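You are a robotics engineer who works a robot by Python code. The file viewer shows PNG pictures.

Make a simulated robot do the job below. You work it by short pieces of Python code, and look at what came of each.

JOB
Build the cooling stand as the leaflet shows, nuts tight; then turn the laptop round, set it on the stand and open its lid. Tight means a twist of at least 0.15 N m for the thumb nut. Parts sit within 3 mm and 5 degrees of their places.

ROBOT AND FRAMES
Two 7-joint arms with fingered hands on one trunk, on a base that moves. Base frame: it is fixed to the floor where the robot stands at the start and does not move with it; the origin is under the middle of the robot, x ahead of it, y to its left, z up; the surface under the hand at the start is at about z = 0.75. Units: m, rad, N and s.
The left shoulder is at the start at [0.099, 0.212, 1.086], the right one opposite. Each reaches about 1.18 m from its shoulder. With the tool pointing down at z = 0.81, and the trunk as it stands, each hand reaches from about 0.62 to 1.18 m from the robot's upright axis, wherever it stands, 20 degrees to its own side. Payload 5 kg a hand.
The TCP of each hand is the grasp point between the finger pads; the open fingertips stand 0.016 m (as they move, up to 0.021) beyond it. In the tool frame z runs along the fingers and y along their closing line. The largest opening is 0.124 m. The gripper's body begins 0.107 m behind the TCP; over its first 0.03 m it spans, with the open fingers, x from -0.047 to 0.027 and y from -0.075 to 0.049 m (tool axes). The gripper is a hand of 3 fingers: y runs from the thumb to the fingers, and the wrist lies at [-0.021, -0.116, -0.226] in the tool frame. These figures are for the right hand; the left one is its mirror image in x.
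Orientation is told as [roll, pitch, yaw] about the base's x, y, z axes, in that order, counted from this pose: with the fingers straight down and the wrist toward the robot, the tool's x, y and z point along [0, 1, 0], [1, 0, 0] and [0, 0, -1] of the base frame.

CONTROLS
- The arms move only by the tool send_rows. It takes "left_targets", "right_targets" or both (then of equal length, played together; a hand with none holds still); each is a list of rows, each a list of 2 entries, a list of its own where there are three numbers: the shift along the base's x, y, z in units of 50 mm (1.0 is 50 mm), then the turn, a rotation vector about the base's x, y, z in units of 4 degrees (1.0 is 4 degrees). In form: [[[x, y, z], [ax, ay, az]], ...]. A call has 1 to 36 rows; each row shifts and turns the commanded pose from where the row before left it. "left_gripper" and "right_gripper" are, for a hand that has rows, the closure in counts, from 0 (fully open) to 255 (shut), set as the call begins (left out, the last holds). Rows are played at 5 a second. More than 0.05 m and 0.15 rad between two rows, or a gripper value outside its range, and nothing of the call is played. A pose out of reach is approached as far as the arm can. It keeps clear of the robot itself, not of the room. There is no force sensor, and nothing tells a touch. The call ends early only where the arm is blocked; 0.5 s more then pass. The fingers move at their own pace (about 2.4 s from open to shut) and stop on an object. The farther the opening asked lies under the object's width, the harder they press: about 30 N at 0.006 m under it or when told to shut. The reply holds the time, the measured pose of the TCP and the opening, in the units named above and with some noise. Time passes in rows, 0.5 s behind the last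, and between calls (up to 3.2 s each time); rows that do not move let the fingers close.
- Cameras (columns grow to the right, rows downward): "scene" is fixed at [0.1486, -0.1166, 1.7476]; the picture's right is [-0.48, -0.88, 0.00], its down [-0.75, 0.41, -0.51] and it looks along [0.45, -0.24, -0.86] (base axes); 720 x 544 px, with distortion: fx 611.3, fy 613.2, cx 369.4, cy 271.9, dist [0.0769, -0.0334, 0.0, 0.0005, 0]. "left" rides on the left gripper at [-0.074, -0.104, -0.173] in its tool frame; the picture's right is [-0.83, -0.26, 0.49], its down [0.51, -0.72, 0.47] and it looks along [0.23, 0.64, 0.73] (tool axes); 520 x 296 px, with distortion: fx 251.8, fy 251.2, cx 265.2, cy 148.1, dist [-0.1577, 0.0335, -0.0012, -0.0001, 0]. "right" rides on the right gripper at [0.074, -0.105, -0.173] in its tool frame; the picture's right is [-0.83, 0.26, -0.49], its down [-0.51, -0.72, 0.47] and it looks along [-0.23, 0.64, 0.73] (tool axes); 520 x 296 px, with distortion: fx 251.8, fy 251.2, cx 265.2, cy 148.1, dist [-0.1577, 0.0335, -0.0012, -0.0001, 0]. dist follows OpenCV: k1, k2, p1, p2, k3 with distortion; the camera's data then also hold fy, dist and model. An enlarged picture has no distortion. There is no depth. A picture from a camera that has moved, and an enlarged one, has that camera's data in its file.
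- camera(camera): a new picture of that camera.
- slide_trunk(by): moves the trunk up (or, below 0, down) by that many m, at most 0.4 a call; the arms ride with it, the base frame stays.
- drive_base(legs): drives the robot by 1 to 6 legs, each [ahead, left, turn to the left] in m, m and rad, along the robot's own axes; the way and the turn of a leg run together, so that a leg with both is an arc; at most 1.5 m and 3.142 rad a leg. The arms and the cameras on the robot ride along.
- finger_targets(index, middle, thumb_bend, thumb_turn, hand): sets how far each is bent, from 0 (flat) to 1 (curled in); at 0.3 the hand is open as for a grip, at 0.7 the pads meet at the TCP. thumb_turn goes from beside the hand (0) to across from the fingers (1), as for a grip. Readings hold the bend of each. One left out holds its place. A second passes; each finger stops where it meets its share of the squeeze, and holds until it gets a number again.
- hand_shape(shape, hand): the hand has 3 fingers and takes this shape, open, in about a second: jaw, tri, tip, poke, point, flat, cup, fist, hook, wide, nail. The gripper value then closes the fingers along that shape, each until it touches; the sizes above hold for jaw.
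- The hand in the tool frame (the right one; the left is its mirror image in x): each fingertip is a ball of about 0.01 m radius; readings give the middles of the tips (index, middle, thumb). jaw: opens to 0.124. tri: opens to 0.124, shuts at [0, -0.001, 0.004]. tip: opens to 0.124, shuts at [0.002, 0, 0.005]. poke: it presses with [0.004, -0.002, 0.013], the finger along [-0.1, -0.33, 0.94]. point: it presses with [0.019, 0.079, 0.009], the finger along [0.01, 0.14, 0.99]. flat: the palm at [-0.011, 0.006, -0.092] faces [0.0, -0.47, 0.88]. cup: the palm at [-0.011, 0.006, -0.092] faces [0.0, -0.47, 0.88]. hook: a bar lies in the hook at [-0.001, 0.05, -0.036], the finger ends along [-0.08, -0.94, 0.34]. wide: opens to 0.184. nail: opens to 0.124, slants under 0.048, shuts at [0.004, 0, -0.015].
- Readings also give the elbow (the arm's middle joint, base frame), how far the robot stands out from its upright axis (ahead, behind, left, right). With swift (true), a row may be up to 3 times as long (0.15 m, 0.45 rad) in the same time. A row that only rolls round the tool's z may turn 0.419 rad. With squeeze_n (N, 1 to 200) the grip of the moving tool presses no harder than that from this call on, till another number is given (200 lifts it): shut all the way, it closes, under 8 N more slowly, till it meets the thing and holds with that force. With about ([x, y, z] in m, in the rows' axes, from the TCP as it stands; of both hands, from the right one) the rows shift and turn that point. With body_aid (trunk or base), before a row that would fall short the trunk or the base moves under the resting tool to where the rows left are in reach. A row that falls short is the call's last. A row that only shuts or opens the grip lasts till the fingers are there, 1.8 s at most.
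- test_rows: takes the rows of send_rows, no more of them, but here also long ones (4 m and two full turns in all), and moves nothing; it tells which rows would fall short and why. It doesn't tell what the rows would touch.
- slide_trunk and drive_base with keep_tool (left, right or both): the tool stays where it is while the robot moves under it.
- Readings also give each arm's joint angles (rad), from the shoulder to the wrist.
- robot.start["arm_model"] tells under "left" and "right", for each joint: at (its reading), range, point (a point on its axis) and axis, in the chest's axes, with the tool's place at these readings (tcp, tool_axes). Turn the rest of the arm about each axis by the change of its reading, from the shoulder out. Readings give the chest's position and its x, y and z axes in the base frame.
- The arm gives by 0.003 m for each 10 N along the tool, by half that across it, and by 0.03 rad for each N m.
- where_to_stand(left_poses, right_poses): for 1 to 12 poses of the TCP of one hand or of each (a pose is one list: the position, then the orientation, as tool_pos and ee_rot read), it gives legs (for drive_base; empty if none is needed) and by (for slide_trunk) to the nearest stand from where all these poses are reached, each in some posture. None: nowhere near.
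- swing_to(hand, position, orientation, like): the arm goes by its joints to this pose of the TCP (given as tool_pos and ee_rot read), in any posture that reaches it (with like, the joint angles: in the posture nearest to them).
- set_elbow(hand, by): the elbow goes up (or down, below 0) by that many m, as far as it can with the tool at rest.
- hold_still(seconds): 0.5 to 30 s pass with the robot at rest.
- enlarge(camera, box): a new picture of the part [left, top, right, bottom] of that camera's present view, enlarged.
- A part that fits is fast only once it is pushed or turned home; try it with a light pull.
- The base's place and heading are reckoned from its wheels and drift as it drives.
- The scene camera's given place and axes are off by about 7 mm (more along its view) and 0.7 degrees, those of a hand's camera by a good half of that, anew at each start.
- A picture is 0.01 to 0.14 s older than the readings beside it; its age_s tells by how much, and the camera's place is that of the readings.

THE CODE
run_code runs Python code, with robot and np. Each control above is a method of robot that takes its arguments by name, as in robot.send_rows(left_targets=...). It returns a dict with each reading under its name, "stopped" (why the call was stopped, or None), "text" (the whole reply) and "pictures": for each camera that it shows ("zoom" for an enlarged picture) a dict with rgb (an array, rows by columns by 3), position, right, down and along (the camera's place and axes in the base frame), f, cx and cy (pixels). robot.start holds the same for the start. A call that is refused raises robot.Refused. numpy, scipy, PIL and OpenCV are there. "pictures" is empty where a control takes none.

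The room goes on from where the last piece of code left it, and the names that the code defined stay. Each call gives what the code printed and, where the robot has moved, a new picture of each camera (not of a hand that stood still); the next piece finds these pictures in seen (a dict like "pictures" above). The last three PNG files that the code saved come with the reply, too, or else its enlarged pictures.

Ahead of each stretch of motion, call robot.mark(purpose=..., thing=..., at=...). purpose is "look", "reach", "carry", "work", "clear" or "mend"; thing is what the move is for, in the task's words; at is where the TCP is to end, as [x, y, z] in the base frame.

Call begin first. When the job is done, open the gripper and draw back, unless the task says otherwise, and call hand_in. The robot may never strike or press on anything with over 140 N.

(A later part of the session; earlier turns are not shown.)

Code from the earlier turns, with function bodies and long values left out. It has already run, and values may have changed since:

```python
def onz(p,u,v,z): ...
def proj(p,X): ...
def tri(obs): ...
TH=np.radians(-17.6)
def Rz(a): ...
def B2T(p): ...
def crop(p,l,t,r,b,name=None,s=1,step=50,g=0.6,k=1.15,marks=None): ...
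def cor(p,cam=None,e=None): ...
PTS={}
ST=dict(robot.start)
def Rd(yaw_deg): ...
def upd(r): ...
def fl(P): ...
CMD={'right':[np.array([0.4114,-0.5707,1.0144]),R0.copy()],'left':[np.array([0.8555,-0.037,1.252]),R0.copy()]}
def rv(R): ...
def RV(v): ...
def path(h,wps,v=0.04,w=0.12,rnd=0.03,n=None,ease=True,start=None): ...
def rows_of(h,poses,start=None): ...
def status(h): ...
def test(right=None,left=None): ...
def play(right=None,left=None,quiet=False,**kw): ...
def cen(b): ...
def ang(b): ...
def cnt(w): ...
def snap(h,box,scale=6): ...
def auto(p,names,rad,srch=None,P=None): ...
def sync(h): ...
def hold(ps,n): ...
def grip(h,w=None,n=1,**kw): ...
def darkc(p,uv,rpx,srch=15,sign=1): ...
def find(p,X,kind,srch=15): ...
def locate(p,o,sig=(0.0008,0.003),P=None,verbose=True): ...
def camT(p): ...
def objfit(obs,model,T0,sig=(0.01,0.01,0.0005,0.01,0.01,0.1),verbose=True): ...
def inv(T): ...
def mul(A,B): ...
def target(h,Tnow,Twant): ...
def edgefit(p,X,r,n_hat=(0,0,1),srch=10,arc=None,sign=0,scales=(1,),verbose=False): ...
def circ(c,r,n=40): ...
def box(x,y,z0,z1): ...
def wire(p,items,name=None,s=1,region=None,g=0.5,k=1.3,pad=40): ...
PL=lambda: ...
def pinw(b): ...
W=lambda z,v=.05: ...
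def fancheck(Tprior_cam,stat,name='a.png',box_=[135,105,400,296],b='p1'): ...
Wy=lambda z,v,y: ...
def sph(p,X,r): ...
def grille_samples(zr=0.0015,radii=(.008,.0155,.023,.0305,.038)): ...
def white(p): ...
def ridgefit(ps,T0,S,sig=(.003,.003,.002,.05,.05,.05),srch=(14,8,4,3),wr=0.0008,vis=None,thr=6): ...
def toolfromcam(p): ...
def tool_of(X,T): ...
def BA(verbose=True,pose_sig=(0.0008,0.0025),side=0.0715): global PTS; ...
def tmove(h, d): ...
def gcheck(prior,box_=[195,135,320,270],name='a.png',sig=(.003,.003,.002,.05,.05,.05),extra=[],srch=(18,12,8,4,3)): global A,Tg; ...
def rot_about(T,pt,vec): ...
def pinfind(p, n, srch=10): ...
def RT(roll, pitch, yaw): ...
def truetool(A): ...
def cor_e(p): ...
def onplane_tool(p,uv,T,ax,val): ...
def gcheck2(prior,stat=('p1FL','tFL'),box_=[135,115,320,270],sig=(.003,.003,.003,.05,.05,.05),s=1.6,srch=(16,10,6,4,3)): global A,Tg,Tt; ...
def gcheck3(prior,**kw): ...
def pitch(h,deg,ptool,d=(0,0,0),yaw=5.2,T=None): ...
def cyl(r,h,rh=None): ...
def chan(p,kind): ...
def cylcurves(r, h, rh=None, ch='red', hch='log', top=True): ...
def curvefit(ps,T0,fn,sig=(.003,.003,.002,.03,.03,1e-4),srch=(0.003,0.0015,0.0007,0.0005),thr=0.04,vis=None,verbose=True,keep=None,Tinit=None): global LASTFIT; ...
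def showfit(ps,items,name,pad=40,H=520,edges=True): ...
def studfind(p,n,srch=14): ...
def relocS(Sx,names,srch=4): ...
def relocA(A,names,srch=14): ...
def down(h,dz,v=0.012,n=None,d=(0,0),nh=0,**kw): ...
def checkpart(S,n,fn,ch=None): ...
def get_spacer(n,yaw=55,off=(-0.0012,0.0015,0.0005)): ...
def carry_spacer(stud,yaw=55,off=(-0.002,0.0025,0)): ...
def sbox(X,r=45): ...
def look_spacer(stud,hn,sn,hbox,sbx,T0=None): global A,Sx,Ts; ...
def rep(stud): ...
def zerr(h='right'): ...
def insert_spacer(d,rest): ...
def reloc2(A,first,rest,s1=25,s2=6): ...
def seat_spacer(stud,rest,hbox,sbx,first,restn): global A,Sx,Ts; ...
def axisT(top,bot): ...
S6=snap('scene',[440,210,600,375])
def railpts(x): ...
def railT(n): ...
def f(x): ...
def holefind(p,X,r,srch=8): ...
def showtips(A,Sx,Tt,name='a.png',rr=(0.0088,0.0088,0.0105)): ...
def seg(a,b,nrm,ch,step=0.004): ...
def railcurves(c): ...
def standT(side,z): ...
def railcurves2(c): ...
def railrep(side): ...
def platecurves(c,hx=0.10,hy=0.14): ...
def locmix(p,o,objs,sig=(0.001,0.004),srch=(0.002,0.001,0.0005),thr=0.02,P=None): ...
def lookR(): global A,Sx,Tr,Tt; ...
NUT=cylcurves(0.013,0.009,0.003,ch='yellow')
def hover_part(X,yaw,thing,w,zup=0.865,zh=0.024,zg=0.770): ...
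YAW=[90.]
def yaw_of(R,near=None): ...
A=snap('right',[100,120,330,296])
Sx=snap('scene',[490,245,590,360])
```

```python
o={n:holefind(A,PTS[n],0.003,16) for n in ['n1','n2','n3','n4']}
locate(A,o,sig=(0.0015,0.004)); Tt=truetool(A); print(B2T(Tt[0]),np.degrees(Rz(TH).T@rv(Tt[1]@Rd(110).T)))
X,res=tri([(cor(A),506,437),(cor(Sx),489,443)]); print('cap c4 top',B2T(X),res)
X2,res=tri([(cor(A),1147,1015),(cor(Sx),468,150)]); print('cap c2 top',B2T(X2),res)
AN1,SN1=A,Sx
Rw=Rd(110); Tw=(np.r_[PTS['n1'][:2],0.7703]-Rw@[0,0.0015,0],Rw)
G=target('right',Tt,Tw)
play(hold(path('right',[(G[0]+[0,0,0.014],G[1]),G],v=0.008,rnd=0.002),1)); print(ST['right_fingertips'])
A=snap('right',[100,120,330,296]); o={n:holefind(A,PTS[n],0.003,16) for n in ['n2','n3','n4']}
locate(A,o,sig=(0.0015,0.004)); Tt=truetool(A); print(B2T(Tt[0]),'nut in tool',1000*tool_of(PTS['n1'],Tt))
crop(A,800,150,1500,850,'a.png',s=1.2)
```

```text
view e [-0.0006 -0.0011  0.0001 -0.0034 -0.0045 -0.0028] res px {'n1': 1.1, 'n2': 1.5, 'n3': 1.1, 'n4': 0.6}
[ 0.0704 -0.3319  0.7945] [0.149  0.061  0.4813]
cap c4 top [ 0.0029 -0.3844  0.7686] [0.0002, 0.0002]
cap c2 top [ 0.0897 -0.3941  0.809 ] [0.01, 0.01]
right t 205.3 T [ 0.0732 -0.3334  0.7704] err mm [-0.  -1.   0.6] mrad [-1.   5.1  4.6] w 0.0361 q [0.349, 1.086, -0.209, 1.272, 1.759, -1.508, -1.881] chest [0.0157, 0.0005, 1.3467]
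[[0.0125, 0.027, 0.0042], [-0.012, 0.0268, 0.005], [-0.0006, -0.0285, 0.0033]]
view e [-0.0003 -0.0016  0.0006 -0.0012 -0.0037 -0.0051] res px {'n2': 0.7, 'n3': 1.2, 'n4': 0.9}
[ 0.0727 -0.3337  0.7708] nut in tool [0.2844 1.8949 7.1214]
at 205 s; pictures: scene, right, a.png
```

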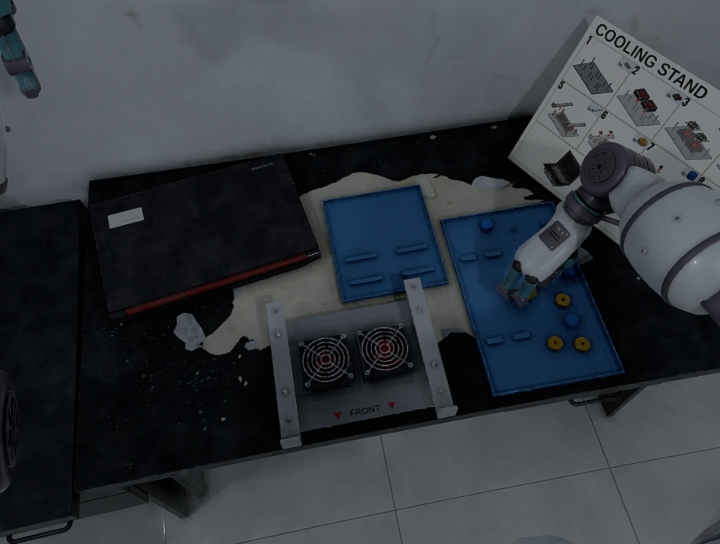

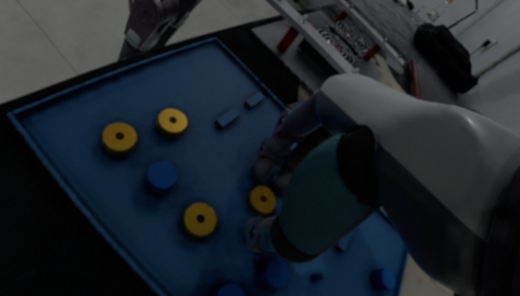

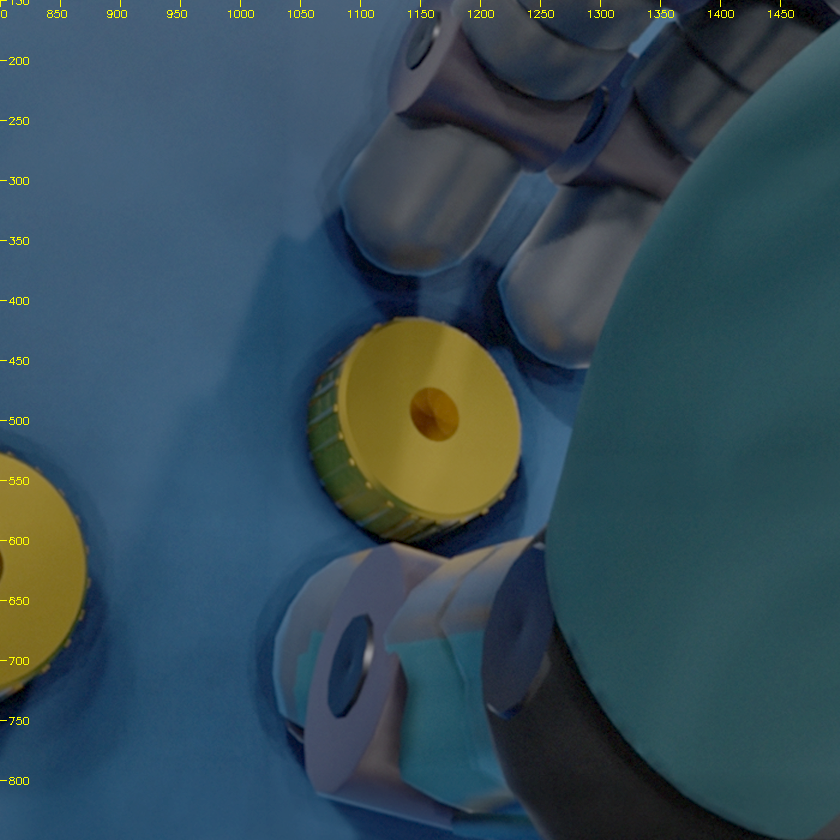

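```python
play(path('right',[tmove('right',[0,0,-0.0013])],n=1))
grip('right',None,1,squeeze_n=10)
def nutfit(A,T0=None,sig=(.002,.002,.002,.08,.08,1e-4),show=True,extra=[]):
    Tt=truetool(A)
    Tn=curvefit([A]+extra,T0 or (Tt[0]+Tt[1]@[0,0.0015,0.0065],Rz(TH)),NUT,sig=sig,srch=(0.002,0.001,0.0005),thr=0.03)
    print('nut in tool mm',(1000*tool_of(Tn[0],Tt)).round(1),'axis in tool deg',np.degrees(Tt[1].T@Tn[1][:,2])[:2].round(1))
    if show: showfit([A]+extra,[(Tn,cyl(0.013,0.009,0.003),(0,255,0))],'a.png',pad=70)
    return Tn
A=snap('right',[100,120,330,296]); o={n:holefind(A,PTS[n],0.003,16) for n in ['n2','n3','n4']}; locate(A,o,sig=(0.0015,0.004)); print(B2T(truetool(A)[0]))
Tn=nutfit(A)
robot.mark(purpose='carry',thing='thumb nut',at=fl(PTS['tBR']+[0,0,0.012]))
play(path('right',[tmove('right',[0,0,0.016])],v=0.006)); print(ST['right_fingertips'])
A=snap('right',[100,120,330,296]); o={n:holefind(A,PTS[n],0.003,16) for n in ['n2','n3','n4']}; locate(A,o,sig=(0.0015,0.004))
Tn=nutfit(A)
```

```text
right t 205.9 T [ 0.0731 -0.3333  0.77  ] err mm [-0.1 -0.8  1.5] mrad [-1.   5.1  4.6] w 0.0374 q [0.349, 1.084, -0.211, 1.271, 1.758, -1.508, -1.881] chest [0.0153, 0.0009, 1.3467]
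right t 207.2 T [ 0.0733 -0.333   0.7706] err mm [ 0.1 -0.5  2.1] mrad [-1.   5.1  6.6] w 0.0153 q [0.349, 1.086, -0.209, 1.272, 1.759, -1.508, -1.88] chest [0.0155, 0.001, 1.3467]
tips [[0.0117, 0.0177, 0.0049], [-0.0119, 0.0141, 0.0053], [0.0004, -0.022, 0.0036]] bend [0.65, 0.67, 0.63, 1.0]
view e [-0.0002 -0.002  -0.0009 -0.0004 -0.0045 -0.0042] res px {'n2': 0.7, 'n3': 1.1, 'n4': 0.9}
[ 0.0729 -0.3331  0.7707]
fit T [ 0.0727 -0.3343  0.7638] rot deg [ 6.27 -0.25  0.  ] n [44] med res px 0.42
nut in tool mm [ 0.5 -1.   7. ] axis in tool deg [ 2.6 -6. ]
right t 208.7 T [ 0.0727 -0.3339  0.786 ] err mm [-0.5 -1.5  1.5] mrad [-1.   5.1  6.6] w 0.01 q [0.335, 1.105, -0.192, 1.299, 1.773, -1.513, -1.862] chest [0.0158, 0.0004, 1.3467]
[[0.0111, 0.0117, 0.0038], [-0.0129, 0.0098, 0.0041], [0.0003, -0.012, 0.0018]]
view e [ 0.0003 -0.0019 -0.0002 -0.0022 -0.0028 -0.0003] res px {'n2': 0.6, 'n3': 1.4, 'n4': 1.2}
fit T [ 0.0715 -0.3326  0.7784] rot deg [-0.02  1.78  0.  ] n [7] med res px 0.25
nut in tool mm [0.6 1.8 6.9] axis in tool deg [-1.5 -0.7]
at 209 s; pictures: scene, right, a.png
```

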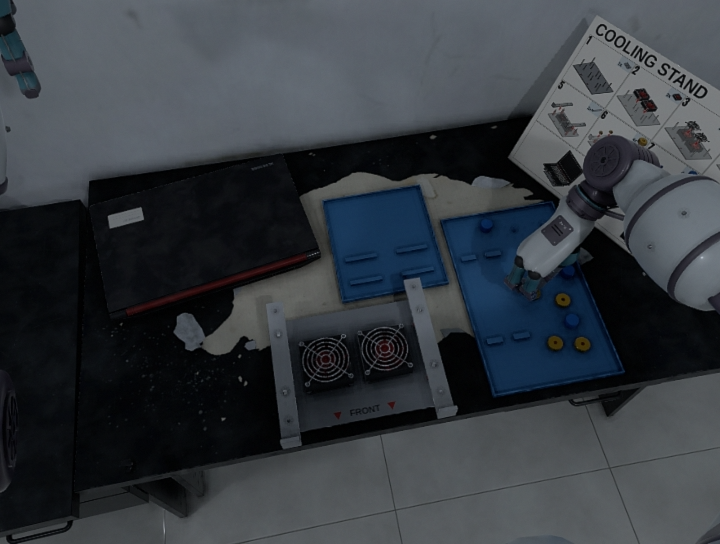

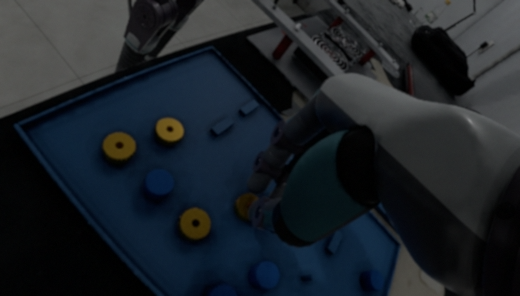

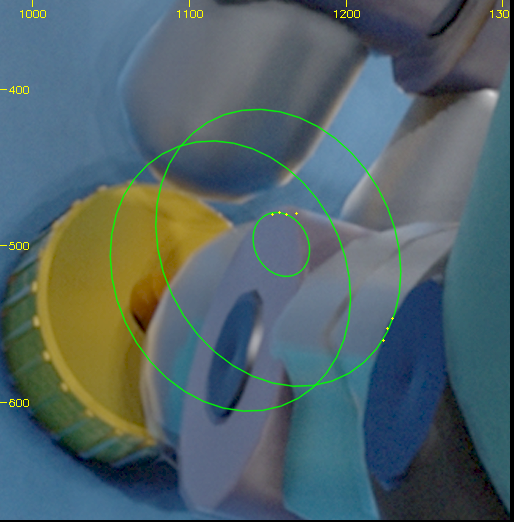

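```python
robot.mark(purpose='mend',thing='thumb nut',at=fl(PTS['n1']))
play(path('right',[tmove('right',[0,0,0.012])],n=1))
upd(robot.hand_shape(shape='nail',hand='right')); print(ST['right_fingertips'],ST['right_grip_width'])
grip('right',0.036,1,squeeze_n=200)
A=snap('right',[100,110,330,296]); o={n:holefind(A,PTS[n],0.003,16) for n in ['n2','n3','n4']}; locate(A,o,sig=(0.0015,0.004)); Tt=truetool(A); print(B2T(Tt[0]))
Tn=curvefit([A],(PTS['n1'].copy(),Rz(TH)),NUT,sig=(.004,.004,1e-4,1e-3,1e-3,1e-4),srch=(0.004,0.002,0.001,0.0005),thr=0.03)
crop(A,700,0,1600,900,'a.png',s=1)
Sx=snap('scene',[490,245,590,330]);crop(Sx,0,0,720,540,'b.png')
```

```text
right t 209.7 T [ 0.0719 -0.3337  0.7966] err mm [-1.3 -1.3  0.1] mrad [-1.   5.1  4.6] w 0.0002 q [0.326, 1.119, -0.182, 1.319, 1.784, -1.517, -1.847] chest [0.0155, 0.0006, 1.3467]
[[0.0014, 0.0675, 0.0043], [-0.013, -0.0069, -0.0527], [0.0003, -0.0653, 0.0042]] 0.1099
right t 212.9 T [ 0.0722 -0.3337  0.7965] err mm [-1.  -1.3  0. ] mrad [-1.   5.1  6.6] w 0.0355 q [0.326, 1.117, -0.182, 1.318, 1.784, -1.518, -1.848] chest [0.0158, 0.0004, 1.3467]
tips [[0.0039, 0.0263, -0.0151], [-0.0134, -0.0038, -0.0575], [0.0034, -0.0287, -0.0168]] bend [0.71, 0.93, 0.5, 1.0]
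view e [-0.001  -0.002   0.0011 -0.0009 -0.0041 -0.0038] res px {'n2': 0.9, 'n3': 1.7, 'n4': 1.2}
[ 0.0725 -0.3331  0.7963]
fit T [ 0.0696 -0.3331  0.7637] rot deg [ 0.  0. -0.] n [25] med res px 0.72
at 213 s; pictures: scene, right, a.png, b.png
```

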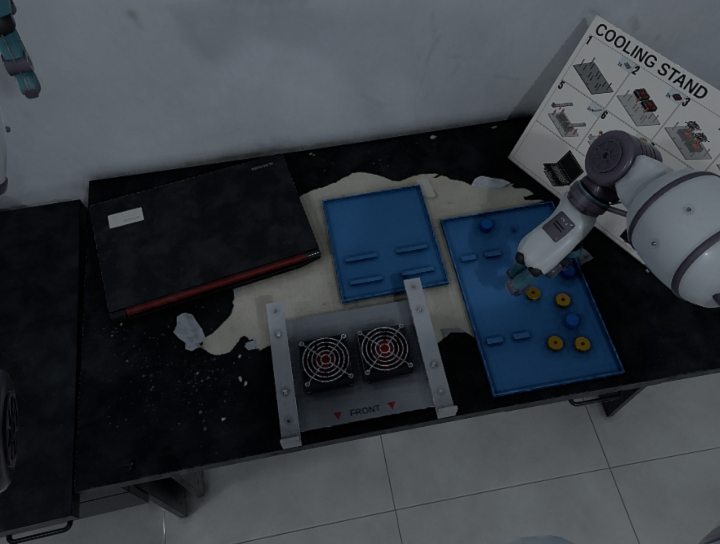

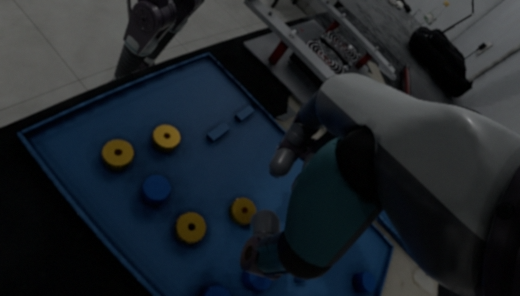

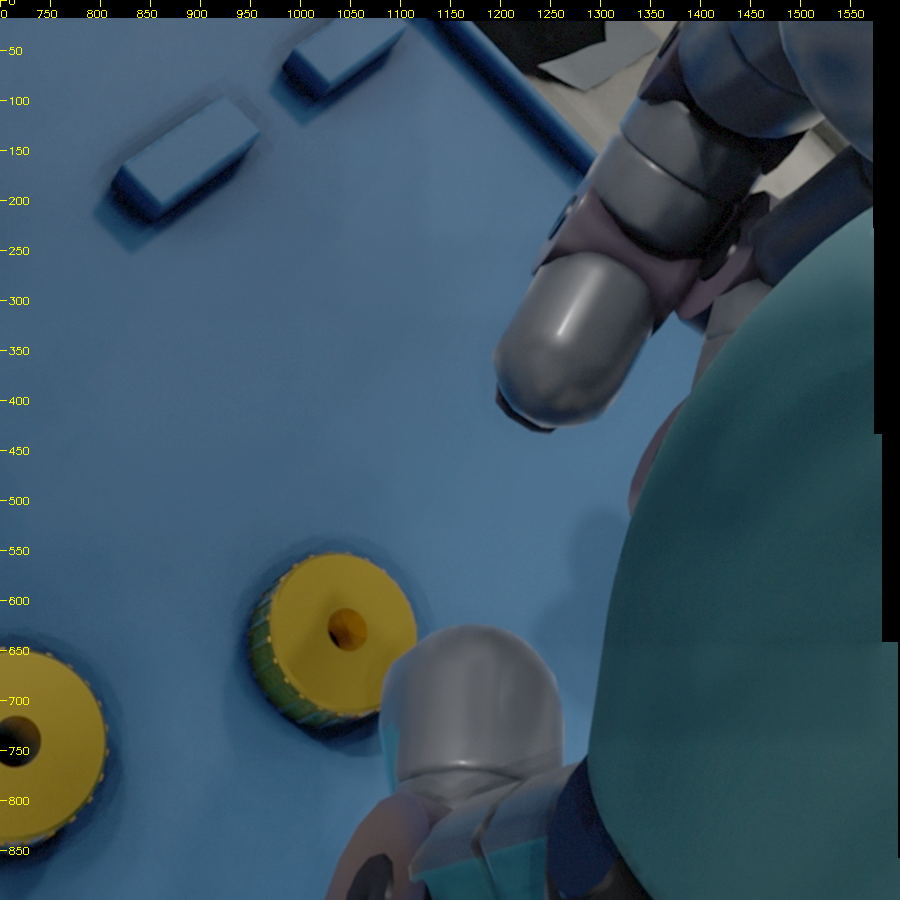

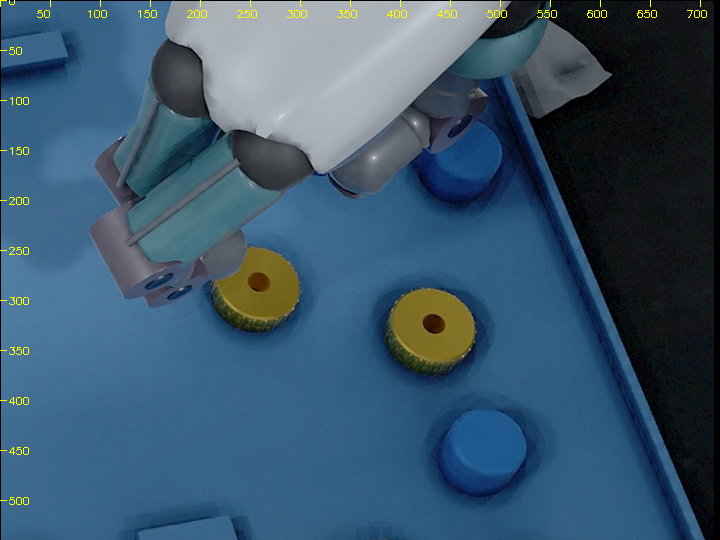

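```python
q=cor(Sx); X=onz(q,*holefind(Sx,onz(q,259,282,0.7637),0.003,4),0.7637); print(B2T(X)); 
qa=cor(A); Xa=onz(qa,*holefind(A,onz(qa,1048,630,0.7637),0.003,5),0.7637); print(B2T(Xa)); PTS['n1']=(X+Xa)/2
q6=cor(S6)
for nm,uv in dict(c1=(281,84),c2=(626,329),c3=(763,353),c4=(785,647)).items():
    PTS[nm]=onz(q6,*uv,0.7686)
    Tc=curvefit([S6],(PTS[nm],Rz(TH)),cylcurves(0.0118,0.0143,None,ch='blue'),sig=(.003,.003,1e-4,1e-4,1e-4,1e-4),srch=(0.002,0.001,0.0005),thr=0.01); PTS[nm]=Tc[0]
wire(S6,[((PTS[n],Rz(TH)),cyl(0.0118,0.0143),(0,255,0)) for n in ['c2','c3','c4']],'a.png',s=2)
wire(AN1,[((PTS[n],Rz(TH)),cyl(0.0118,0.0143),(0,255,0)) for n in ['c4']],'b.png',s=2.5)
X,res=tri([(cor(A),1072,888),(cor(Sx),460,127)]); print('thumb joint cap',1000*tool_of(X,Tt),res)
X,res=tri([(cor(A),1260,222),(cor(Sx),179,293)]); print('index joint cap',1000*tool_of(X,Tt),res)
```

```text
[ 0.0691 -0.3378  0.7637]
[ 0.0684 -0.3375  0.7637]
fit T [ 0.2257 -0.2951  0.7686] rot deg [ 0. -0. -0.] n [52] med res px 0.65
fit T [ 0.1171 -0.3744  0.7686] rot deg [ 0. -0.  0.] n [53] med res px 0.77
fit T [ 0.0999 -0.413   0.7686] rot deg [ 0. -0. -0.] n [51] med res px 0.74
fit T [ 0.0041 -0.385   0.7686] rot deg [-0.  0.  0.] n [47] med res px 0.6
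thumb joint cap [ 11.8584 -55.1415 -25.091 ] [0.0003, 0.0003]
index joint cap [ 11.6807  45.4167 -18.9505] [0.0001, 0.0001]
at 213 s; pictures: a.png, b.png
```

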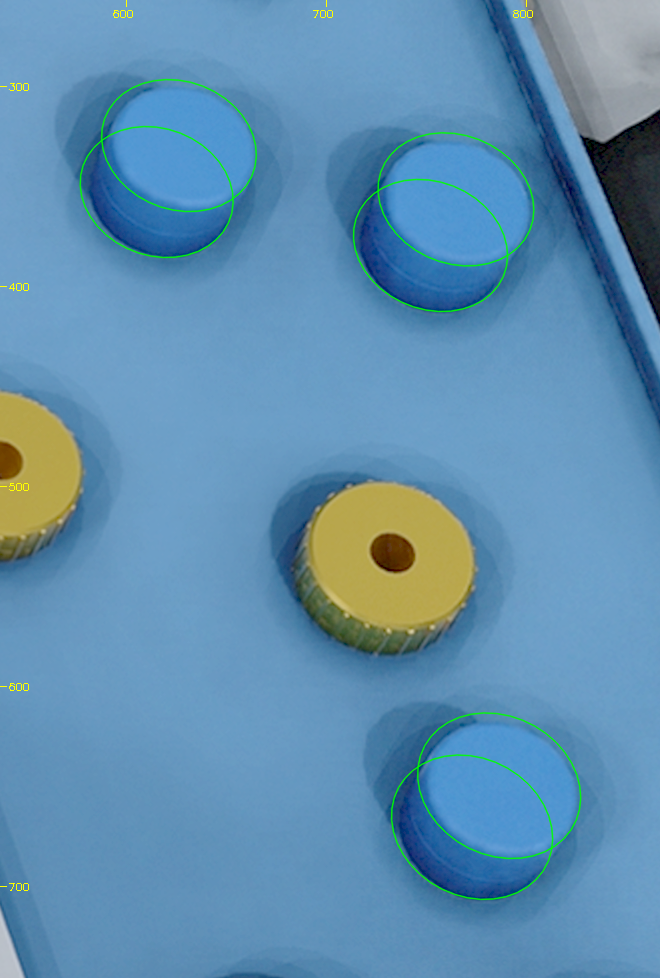

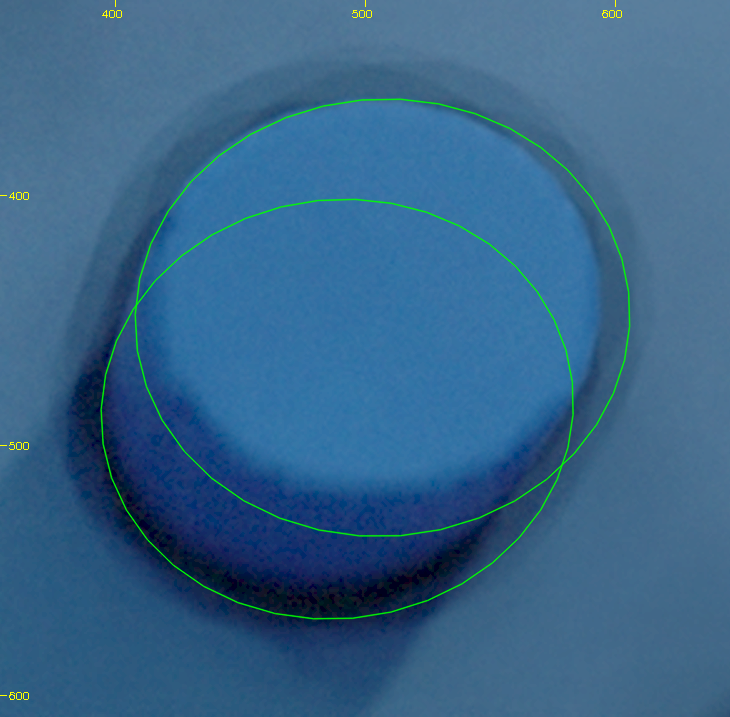

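```python
Rw=Rd(101); Tw=(np.r_[PTS['n1'][:2],0.7528]-Rw@[0.0037,-0.0005,0],Rw); YAW[0]=101
robot.mark(purpose='mend',thing='thumb nut',at=fl(Tw[0]))
G=target('right',Tt,Tw)
play(hold(path('right',[(G[0]+[0,0,0.02],G[1]),G],v=0.01,w=0.08,rnd=0.003),1)); print(ST['right_fingertips'])
A=snap('right',[100,110,330,296]); o={n:holefind(A,PTS[n],0.003,16) for n in ['n2','n3','n4']}; locate(A,o,sig=(0.0015,0.004)); Tt=truetool(A); print(B2T(Tt[0]),'nut in tool',1000*tool_of(PTS['n1'],Tt))
crop(A,700,0,1600,1000,'a.png',s=1)
Sx=snap('scene',[490,245,590,330]);crop(Sx,0,0,720,540,'b.png')
```

```text
right t 214.5 T [ 0.0733 -0.3365  0.7532] err mm [ 0.1 -0.6  0.2] mrad [-0.6  0.1  1.4] w 0.0365 q [0.274, 1.073, -0.15, 1.274, 1.778, -1.405, -1.792] chest [0.0159, 0.0003, 1.3467]
[[0.0037, 0.0281, -0.0155], [-0.0134, -0.0038, -0.0575], [0.0037, -0.0289, -0.0158]]
view e [-0.     -0.0018  0.0001 -0.0036 -0.0036 -0.006 ] res px {'n2': 0.8, 'n3': 1.5, 'n4': 1.1}
[ 0.0724 -0.3374  0.7535] nut in tool [  3.5553   0.3936 -10.2352]
at 214 s; pictures: scene, right, a.png, b.png
```

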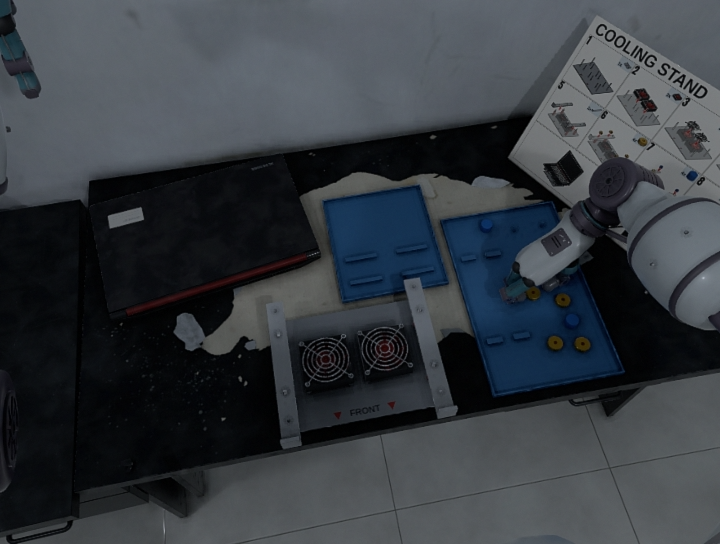

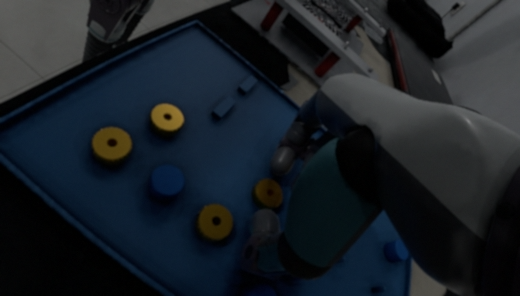

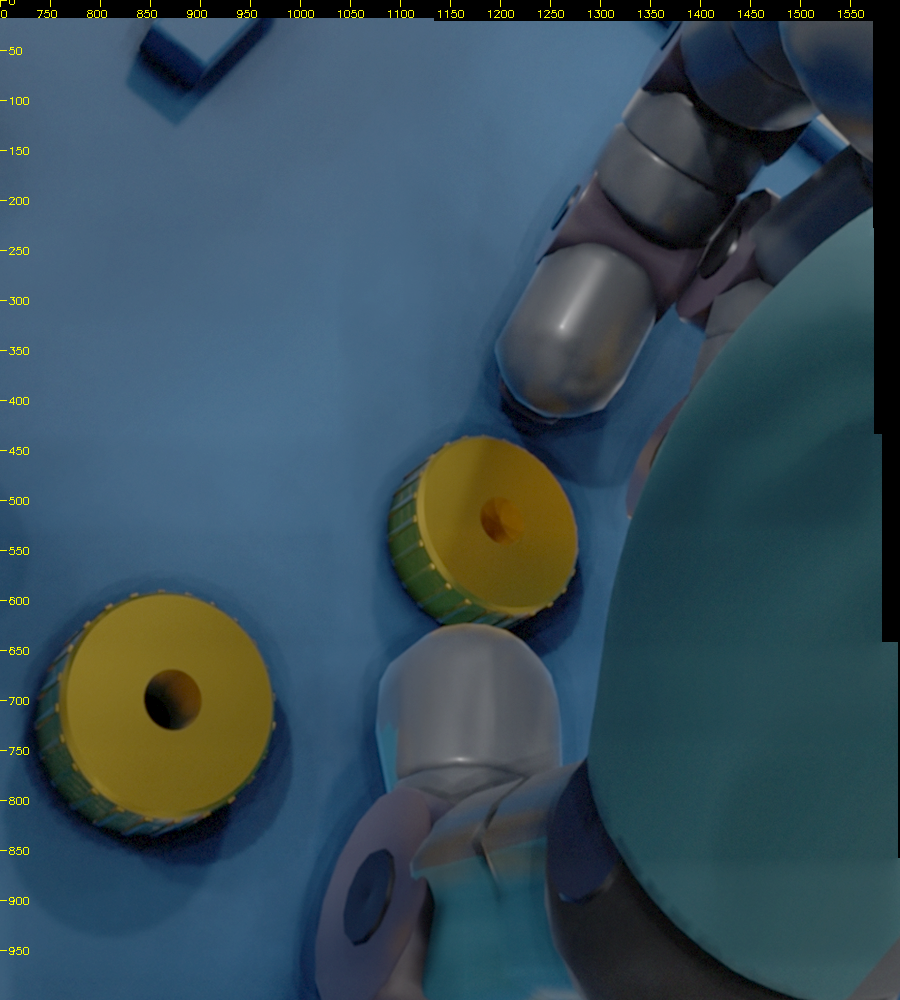

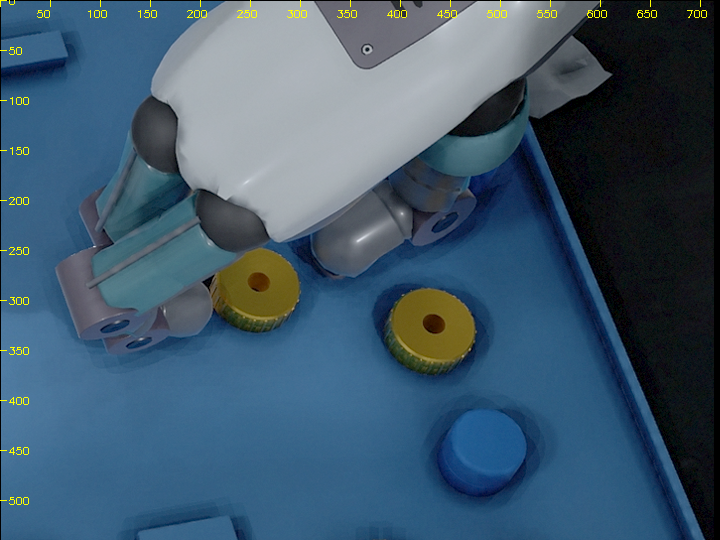

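```python
play(hold(path('right',[tmove('right',[0,0,-0.0045])],n=2),1)); print(ST['right_fingertips'])
A=snap('right',[100,110,330,296]); o={n:holefind(A,PTS[n],0.003,16) for n in ['n2','n3','n4']}; locate(A,o,sig=(0.0015,0.004)); Tt=truetool(A); print(B2T(Tt[0]),'nut in tool',1000*tool_of(PTS['n1'],Tt))
crop(A,950,200,1450,900,'a.png',s=1.2)
```

```text
right t 215.2 T [ 0.0729 -0.337   0.7487] err mm [-0.2 -1.1  0.2] mrad [-0.2 -1.9  1.4] w 0.0364 q [0.279, 1.066, -0.155, 1.265, 1.773, -1.405, -1.799] chest [0.0158, 0.0005, 1.3467]
[[0.0037, 0.0281, -0.0155], [-0.0134, -0.0038, -0.0575], [0.0037, -0.0289, -0.0158]]
view e [-0.0003 -0.0019 -0.0008 -0.0051 -0.0035 -0.0055] res px {'n2': 0.9, 'n3': 1.8, 'n4': 1.3}
[ 0.0727 -0.3376  0.7497] nut in tool [  3.8151   0.6251 -13.9738]
at 215 s; pictures: scene, right, a.png
```

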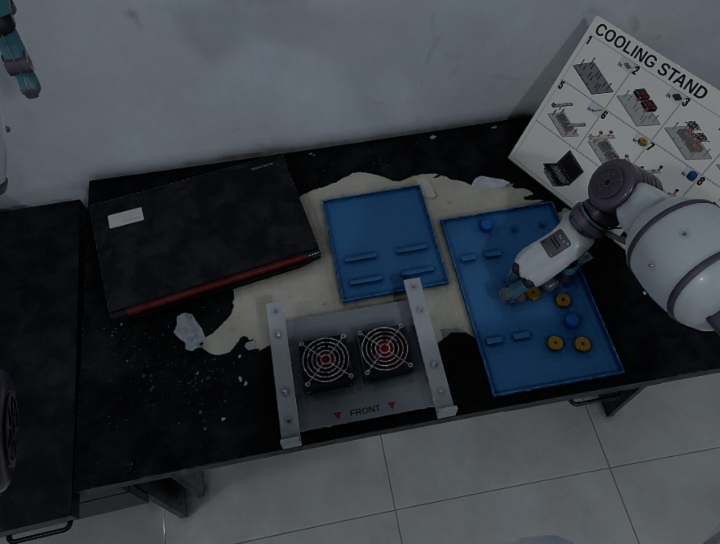

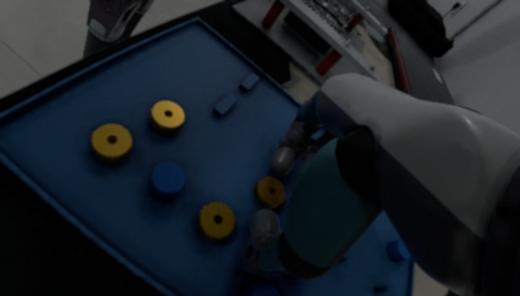

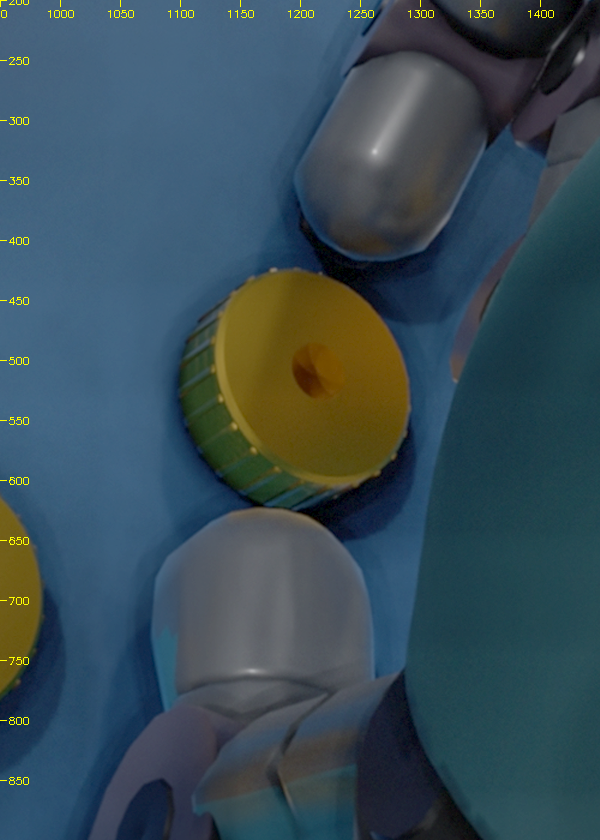

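```python
play(hold(path('right',[tmove('right',[0,0,-0.002])],n=1),1))
grip('right',None,1,squeeze_n=6)
A=snap('right',[100,110,330,296]); o={n:holefind(A,PTS[n],0.003,16) for n in ['n2','n3','n4']}; locate(A,o,sig=(0.0015,0.004)); Tt=truetool(A); print(B2T(Tt[0]))
Tn=nutfit(A,(PTS['n1'].copy(),Rz(TH)))
crop(A,950,200,1450,900,'b.png',s=1.2)
```

```text
right t 215.7 T [ 0.0729 -0.3367  0.7482] err mm [-0.2 -0.8  1.7] mrad [1.4 0.4 1.4] w 0.0366 q [0.283, 1.065, -0.155, 1.262, 1.772, -1.407, -1.801] chest [0.0155, 0.0008, 1.3467]
right t 217.2 T [ 0.0731 -0.3365  0.749 ] err mm [-0.1 -0.6  2.5] mrad [-0.6  0.1  1.4] w 0.0208 q [0.283, 1.065, -0.157, 1.262, 1.772, -1.405, -1.799] chest [0.0157, 0.0007, 1.3467]
tips [[0.005, 0.0184, -0.0151], [-0.0131, -0.0046, -0.0626], [0.003, -0.023, -0.0169]] bend [0.73, 0.96, 0.5, 1.0]
view e [-0.0001 -0.0017  0.0011 -0.0006 -0.0026  0.0011] res px {'n2': 0.4, 'n3': 1.1, 'n4': 0.9}
[ 0.0736 -0.337   0.7476]
fit T [ 0.0707 -0.3367  0.7589] rot deg [-0.61 -0.68  0.  ] n [55] med res px 0.95
nut in tool mm [  2.8   0.8 -11.3] axis in tool deg [0.5 0.8]
at 217 s; pictures: scene, right, a.png, b.png
```

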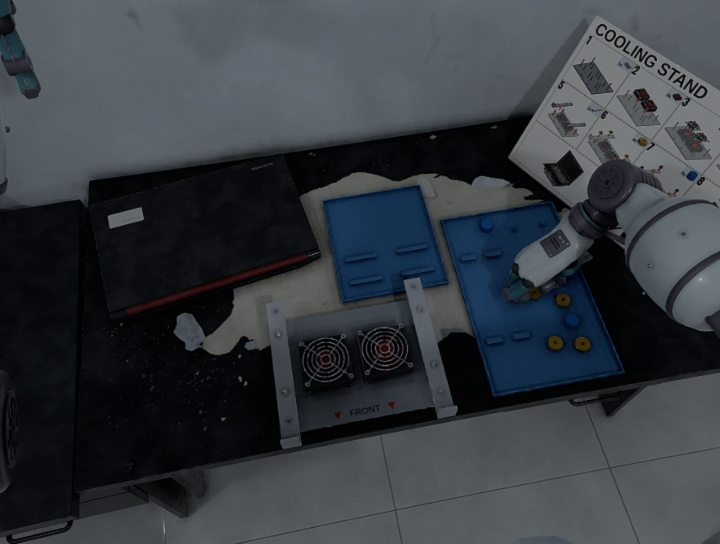

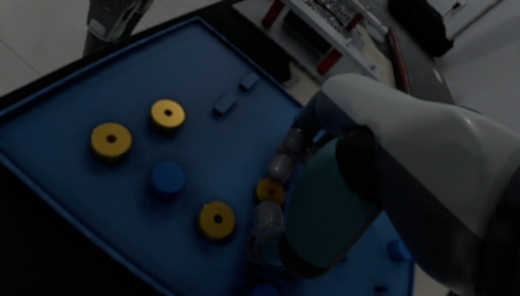

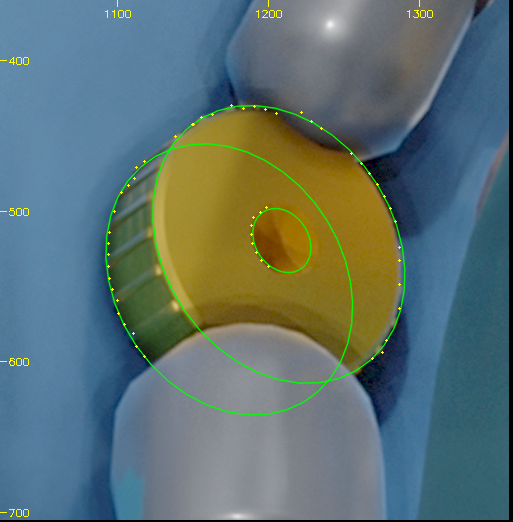

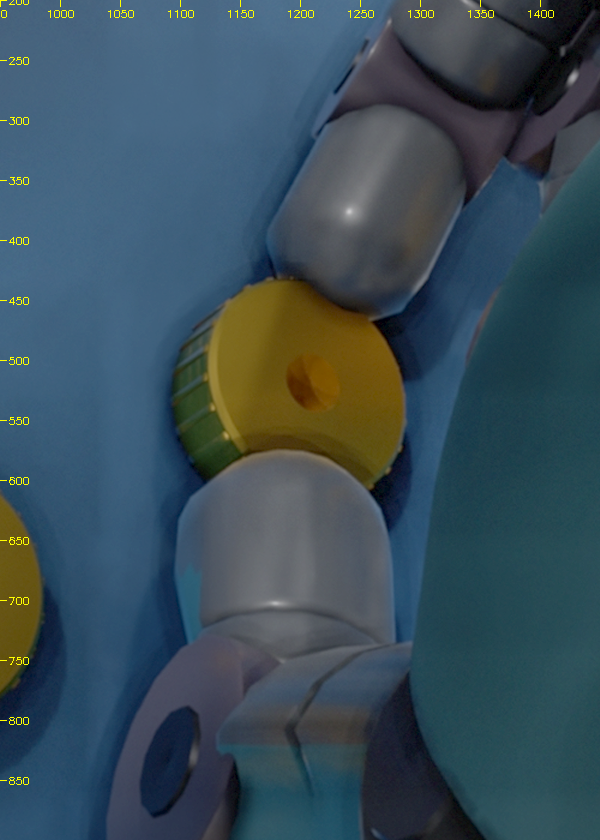

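```python
NUT=cylcurves(0.0127,0.009,0.003,ch='yellow')
robot.mark(purpose='carry',thing='thumb nut',at=fl(PTS['tBR']+[0,0,-0.004]))
play(path('right',[tmove('right',[0,0,0.024])],n=4)); print(ST['right_fingertips'])
A=snap('right',[100,110,330,296]); o={n:holefind(A,PTS[n],0.003,16) for n in ['n2','n3','n4']}; locate(A,o,sig=(0.0015,0.004)); Tt=truetool(A)
Sx=snap('scene',[490,245,590,330])
Tn=nutfit(A,(Tt[0]+Tt[1]@[0.0035,0,-0.014],Rz(TH)),extra=[Sx])
```

```text
right t 219.2 T [ 0.0737 -0.3382  0.7703] err mm [ 0.6 -2.3 -0.2] mrad [-0.6  0.1  1.4] w 0.0184 q [0.265, 1.096, -0.148, 1.297, 1.796, -1.407, -1.775] chest [0.0146, 0.0002, 1.3478]
[[0.005, 0.0184, -0.0151], [-0.0136, -0.0026, -0.0706], [0.0028, -0.0219, -0.0161]]
view e [-0.0004 -0.0027  0.0006 -0.004  -0.0043 -0.0045] res px {'n2': 1.0, 'n3': 2.1, 'n4': 1.5}
fit T [ 0.07   -0.3388  0.7829] rot deg [-3.47  0.38 -0.  ] n [61, 13] med res px 0.87
nut in tool mm [  3.7  -0.5 -12.2] axis in tool deg [-1.2  3.2]
at 219 s; pictures: scene, right, a.png
```

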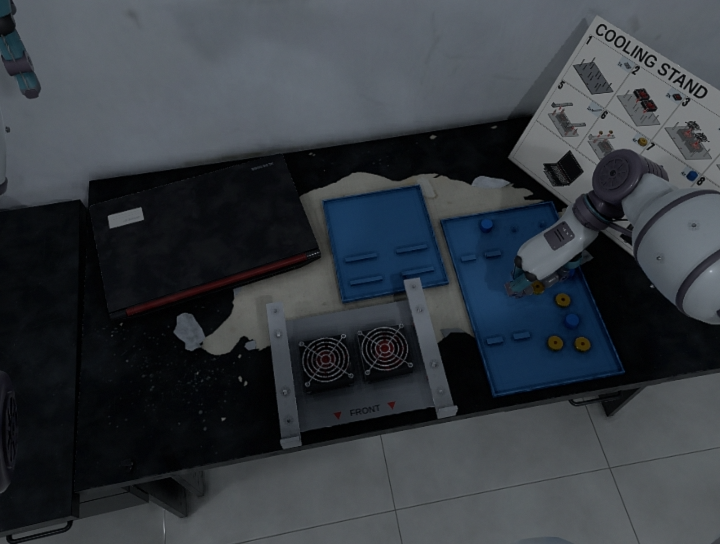

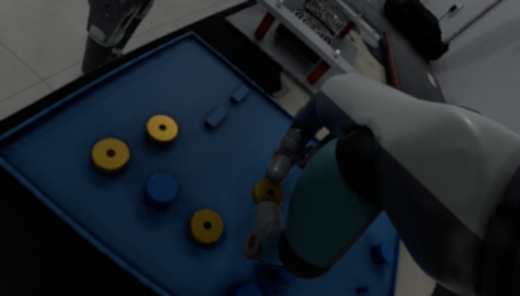

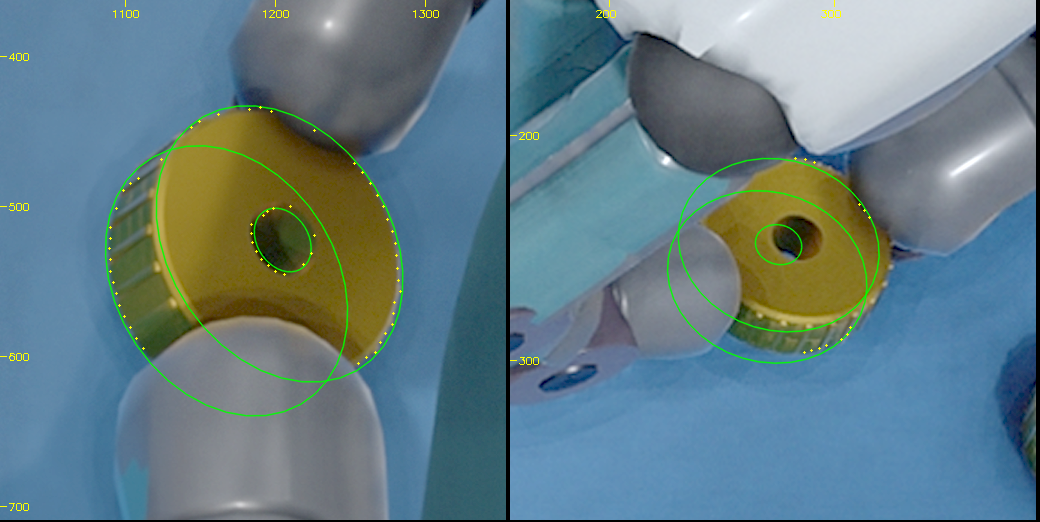

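```python
top,res=tri([(cor(A),*darkc(A,(1207,520),17,6)),(cor(Sx),*holefind(Sx,onz(cor(Sx),284,245,0.785),0.003,4))]); print(B2T(top),res,1000*tool_of(top,Tt))
for r_,h_ in ((0.013,0.009),(0.0125,0.009),(0.012,0.009),(0.0125,0.008),(0.012,0.008)):
    print(r_,h_); fn=cylcurves(r_,h_,0.003,ch='yellow')
    curvefit([A,Sx],(top,Rz(TH)),fn,sig=(.002,.002,.002,.08,.08,1e-4),srch=(0.0012,0.0007,0.0005),thr=0.03)
    curvefit([A],(PTS['n2'].copy(),Rz(TH)),fn,sig=(.003,.003,.005,.08,.08,1e-4),srch=(0.0012,0.0007,0.0005),thr=0.03)
```

```text
[ 0.0696 -0.3408  0.7847] [0.0003, 0.0003] [  4.4558  -2.3061 -14.0343]
0.013 0.009
fit T [ 0.0696 -0.3405  0.7853] rot deg [ 2.52 -7.15  0.  ] n [38, 51] med res px 0.76
fit T [ 0.0462 -0.3832  0.7592] rot deg [-1.76 -1.35 -0.  ] n [69] med res px 0.93
0.0125 0.009
fit T [ 0.0696 -0.3406  0.7852] rot deg [-0.84  5.16 -0.  ] n [52, 57] med res px 0.47
fit T [ 0.0455 -0.3851  0.7645] rot deg [-1.33 -0.75 -0.  ] n [70] med res px 0.85
0.012 0.009
fit T [ 0.069  -0.3407  0.7855] rot deg [ 0.26 -0.83 -0.  ] n [55, 55] med res px 0.68
fit T [ 0.0447 -0.3871  0.7701] rot deg [-1.18  0.81 -0.  ] n [72] med res px 0.74
0.0125 0.008
fit T [ 0.0693 -0.3406  0.7849] rot deg [-0.38  1.12  0.  ] n [60, 52] med res px 0.55
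fit T [ 0.0453 -0.3857  0.7661] rot deg [-2.39  0.72 -0.  ] n [68] med res px 0.78
0.012 0.008
fit T [ 0.0689 -0.3405  0.7855] rot deg [-0.88 -1.44 -0.  ] n [40, 61] med res px 0.86
fit T [ 0.0444 -0.3881  0.7727] rot deg [-3.44  0.02  0.  ] n [71] med res px 0.64
at 219 s; pictures: none, as the robot has not moved
```

```python
NUT=cylcurves(0.0126,0.0087,0.003,ch='yellow')
NT=np.array([0.0043,-0.0018,-0.0143])   # nut's top centre in the tool
def carry_nut(stud,yaw,gap=0.006,zup=0.858,nt=None):
    nt=NT if nt is None else nt
    P0,Rn=CMD['right']; y0=yaw_of(Rn); Rw=Rd(yaw)
    G=PTS[stud]+[0,0,0.009+gap]-Rw@nt+Rz(TH)@[0,0.001,0]
    d=(G-P0)*[1,1,0]; d/=np.linalg.norm(d); a=np.r_[(P0+0.02*d)[:2],zup-0.012]; b=np.r_[G[:2],zup]-0.02*d; n=3
    wp=[(a+(b-a)*k/n+[0,0,0.008*(0<k<n)],Rd(y0+(yaw-y0)*(0.15+0.75*k/n))) for k in range(n+1)]+[(G+[0,0,0.012],Rw),(G,Rw)]
    ps=path('right',wp,v=0.028,w=0.135,rnd=0.012)
    print(len(ps),test(ps)[:60]); return ps
ps=carry_nut('tBR',230)
play(hold(ps,1)); YAW[0]=230; print(ST['right_fingertips'],ST['right_elbow'])
A=snap('right',[130,60,370,296]); Sx=snap('scene',[375,265,465,400])
crop(A,0,0,A['rgb'].shape[1],A['rgb'].shape[0],'a.png',s=0.6,step=100,marks=[proj(cor(A),PTS[n]) for n in PTS if n[0] in 'pt'])
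crop(Sx,0,0,720,810,'b.png',s=1,step=100)
```

```text
19 every row is in reach
right fingertips at the last pose, as 
right t 224.4 T [ 0.0464 -0.1196  0.8221] err mm [ 0.5 -1.9  0.9] mrad [-0.9  2.1 -1. ] w 0.0184 q [1.37, 1.009, -1.592, 1.738, 1.382, -1.845, -2.922] chest [0.0167, 0.0006, 1.3472]
[[0.0063, 0.0179, -0.015], [-0.0136, -0.0026, -0.0706], [0.0028, -0.0219, -0.0161]] [0.2872, -0.5963, 1.2123]
at 224 s; pictures: scene, right, a.png, b.png
```

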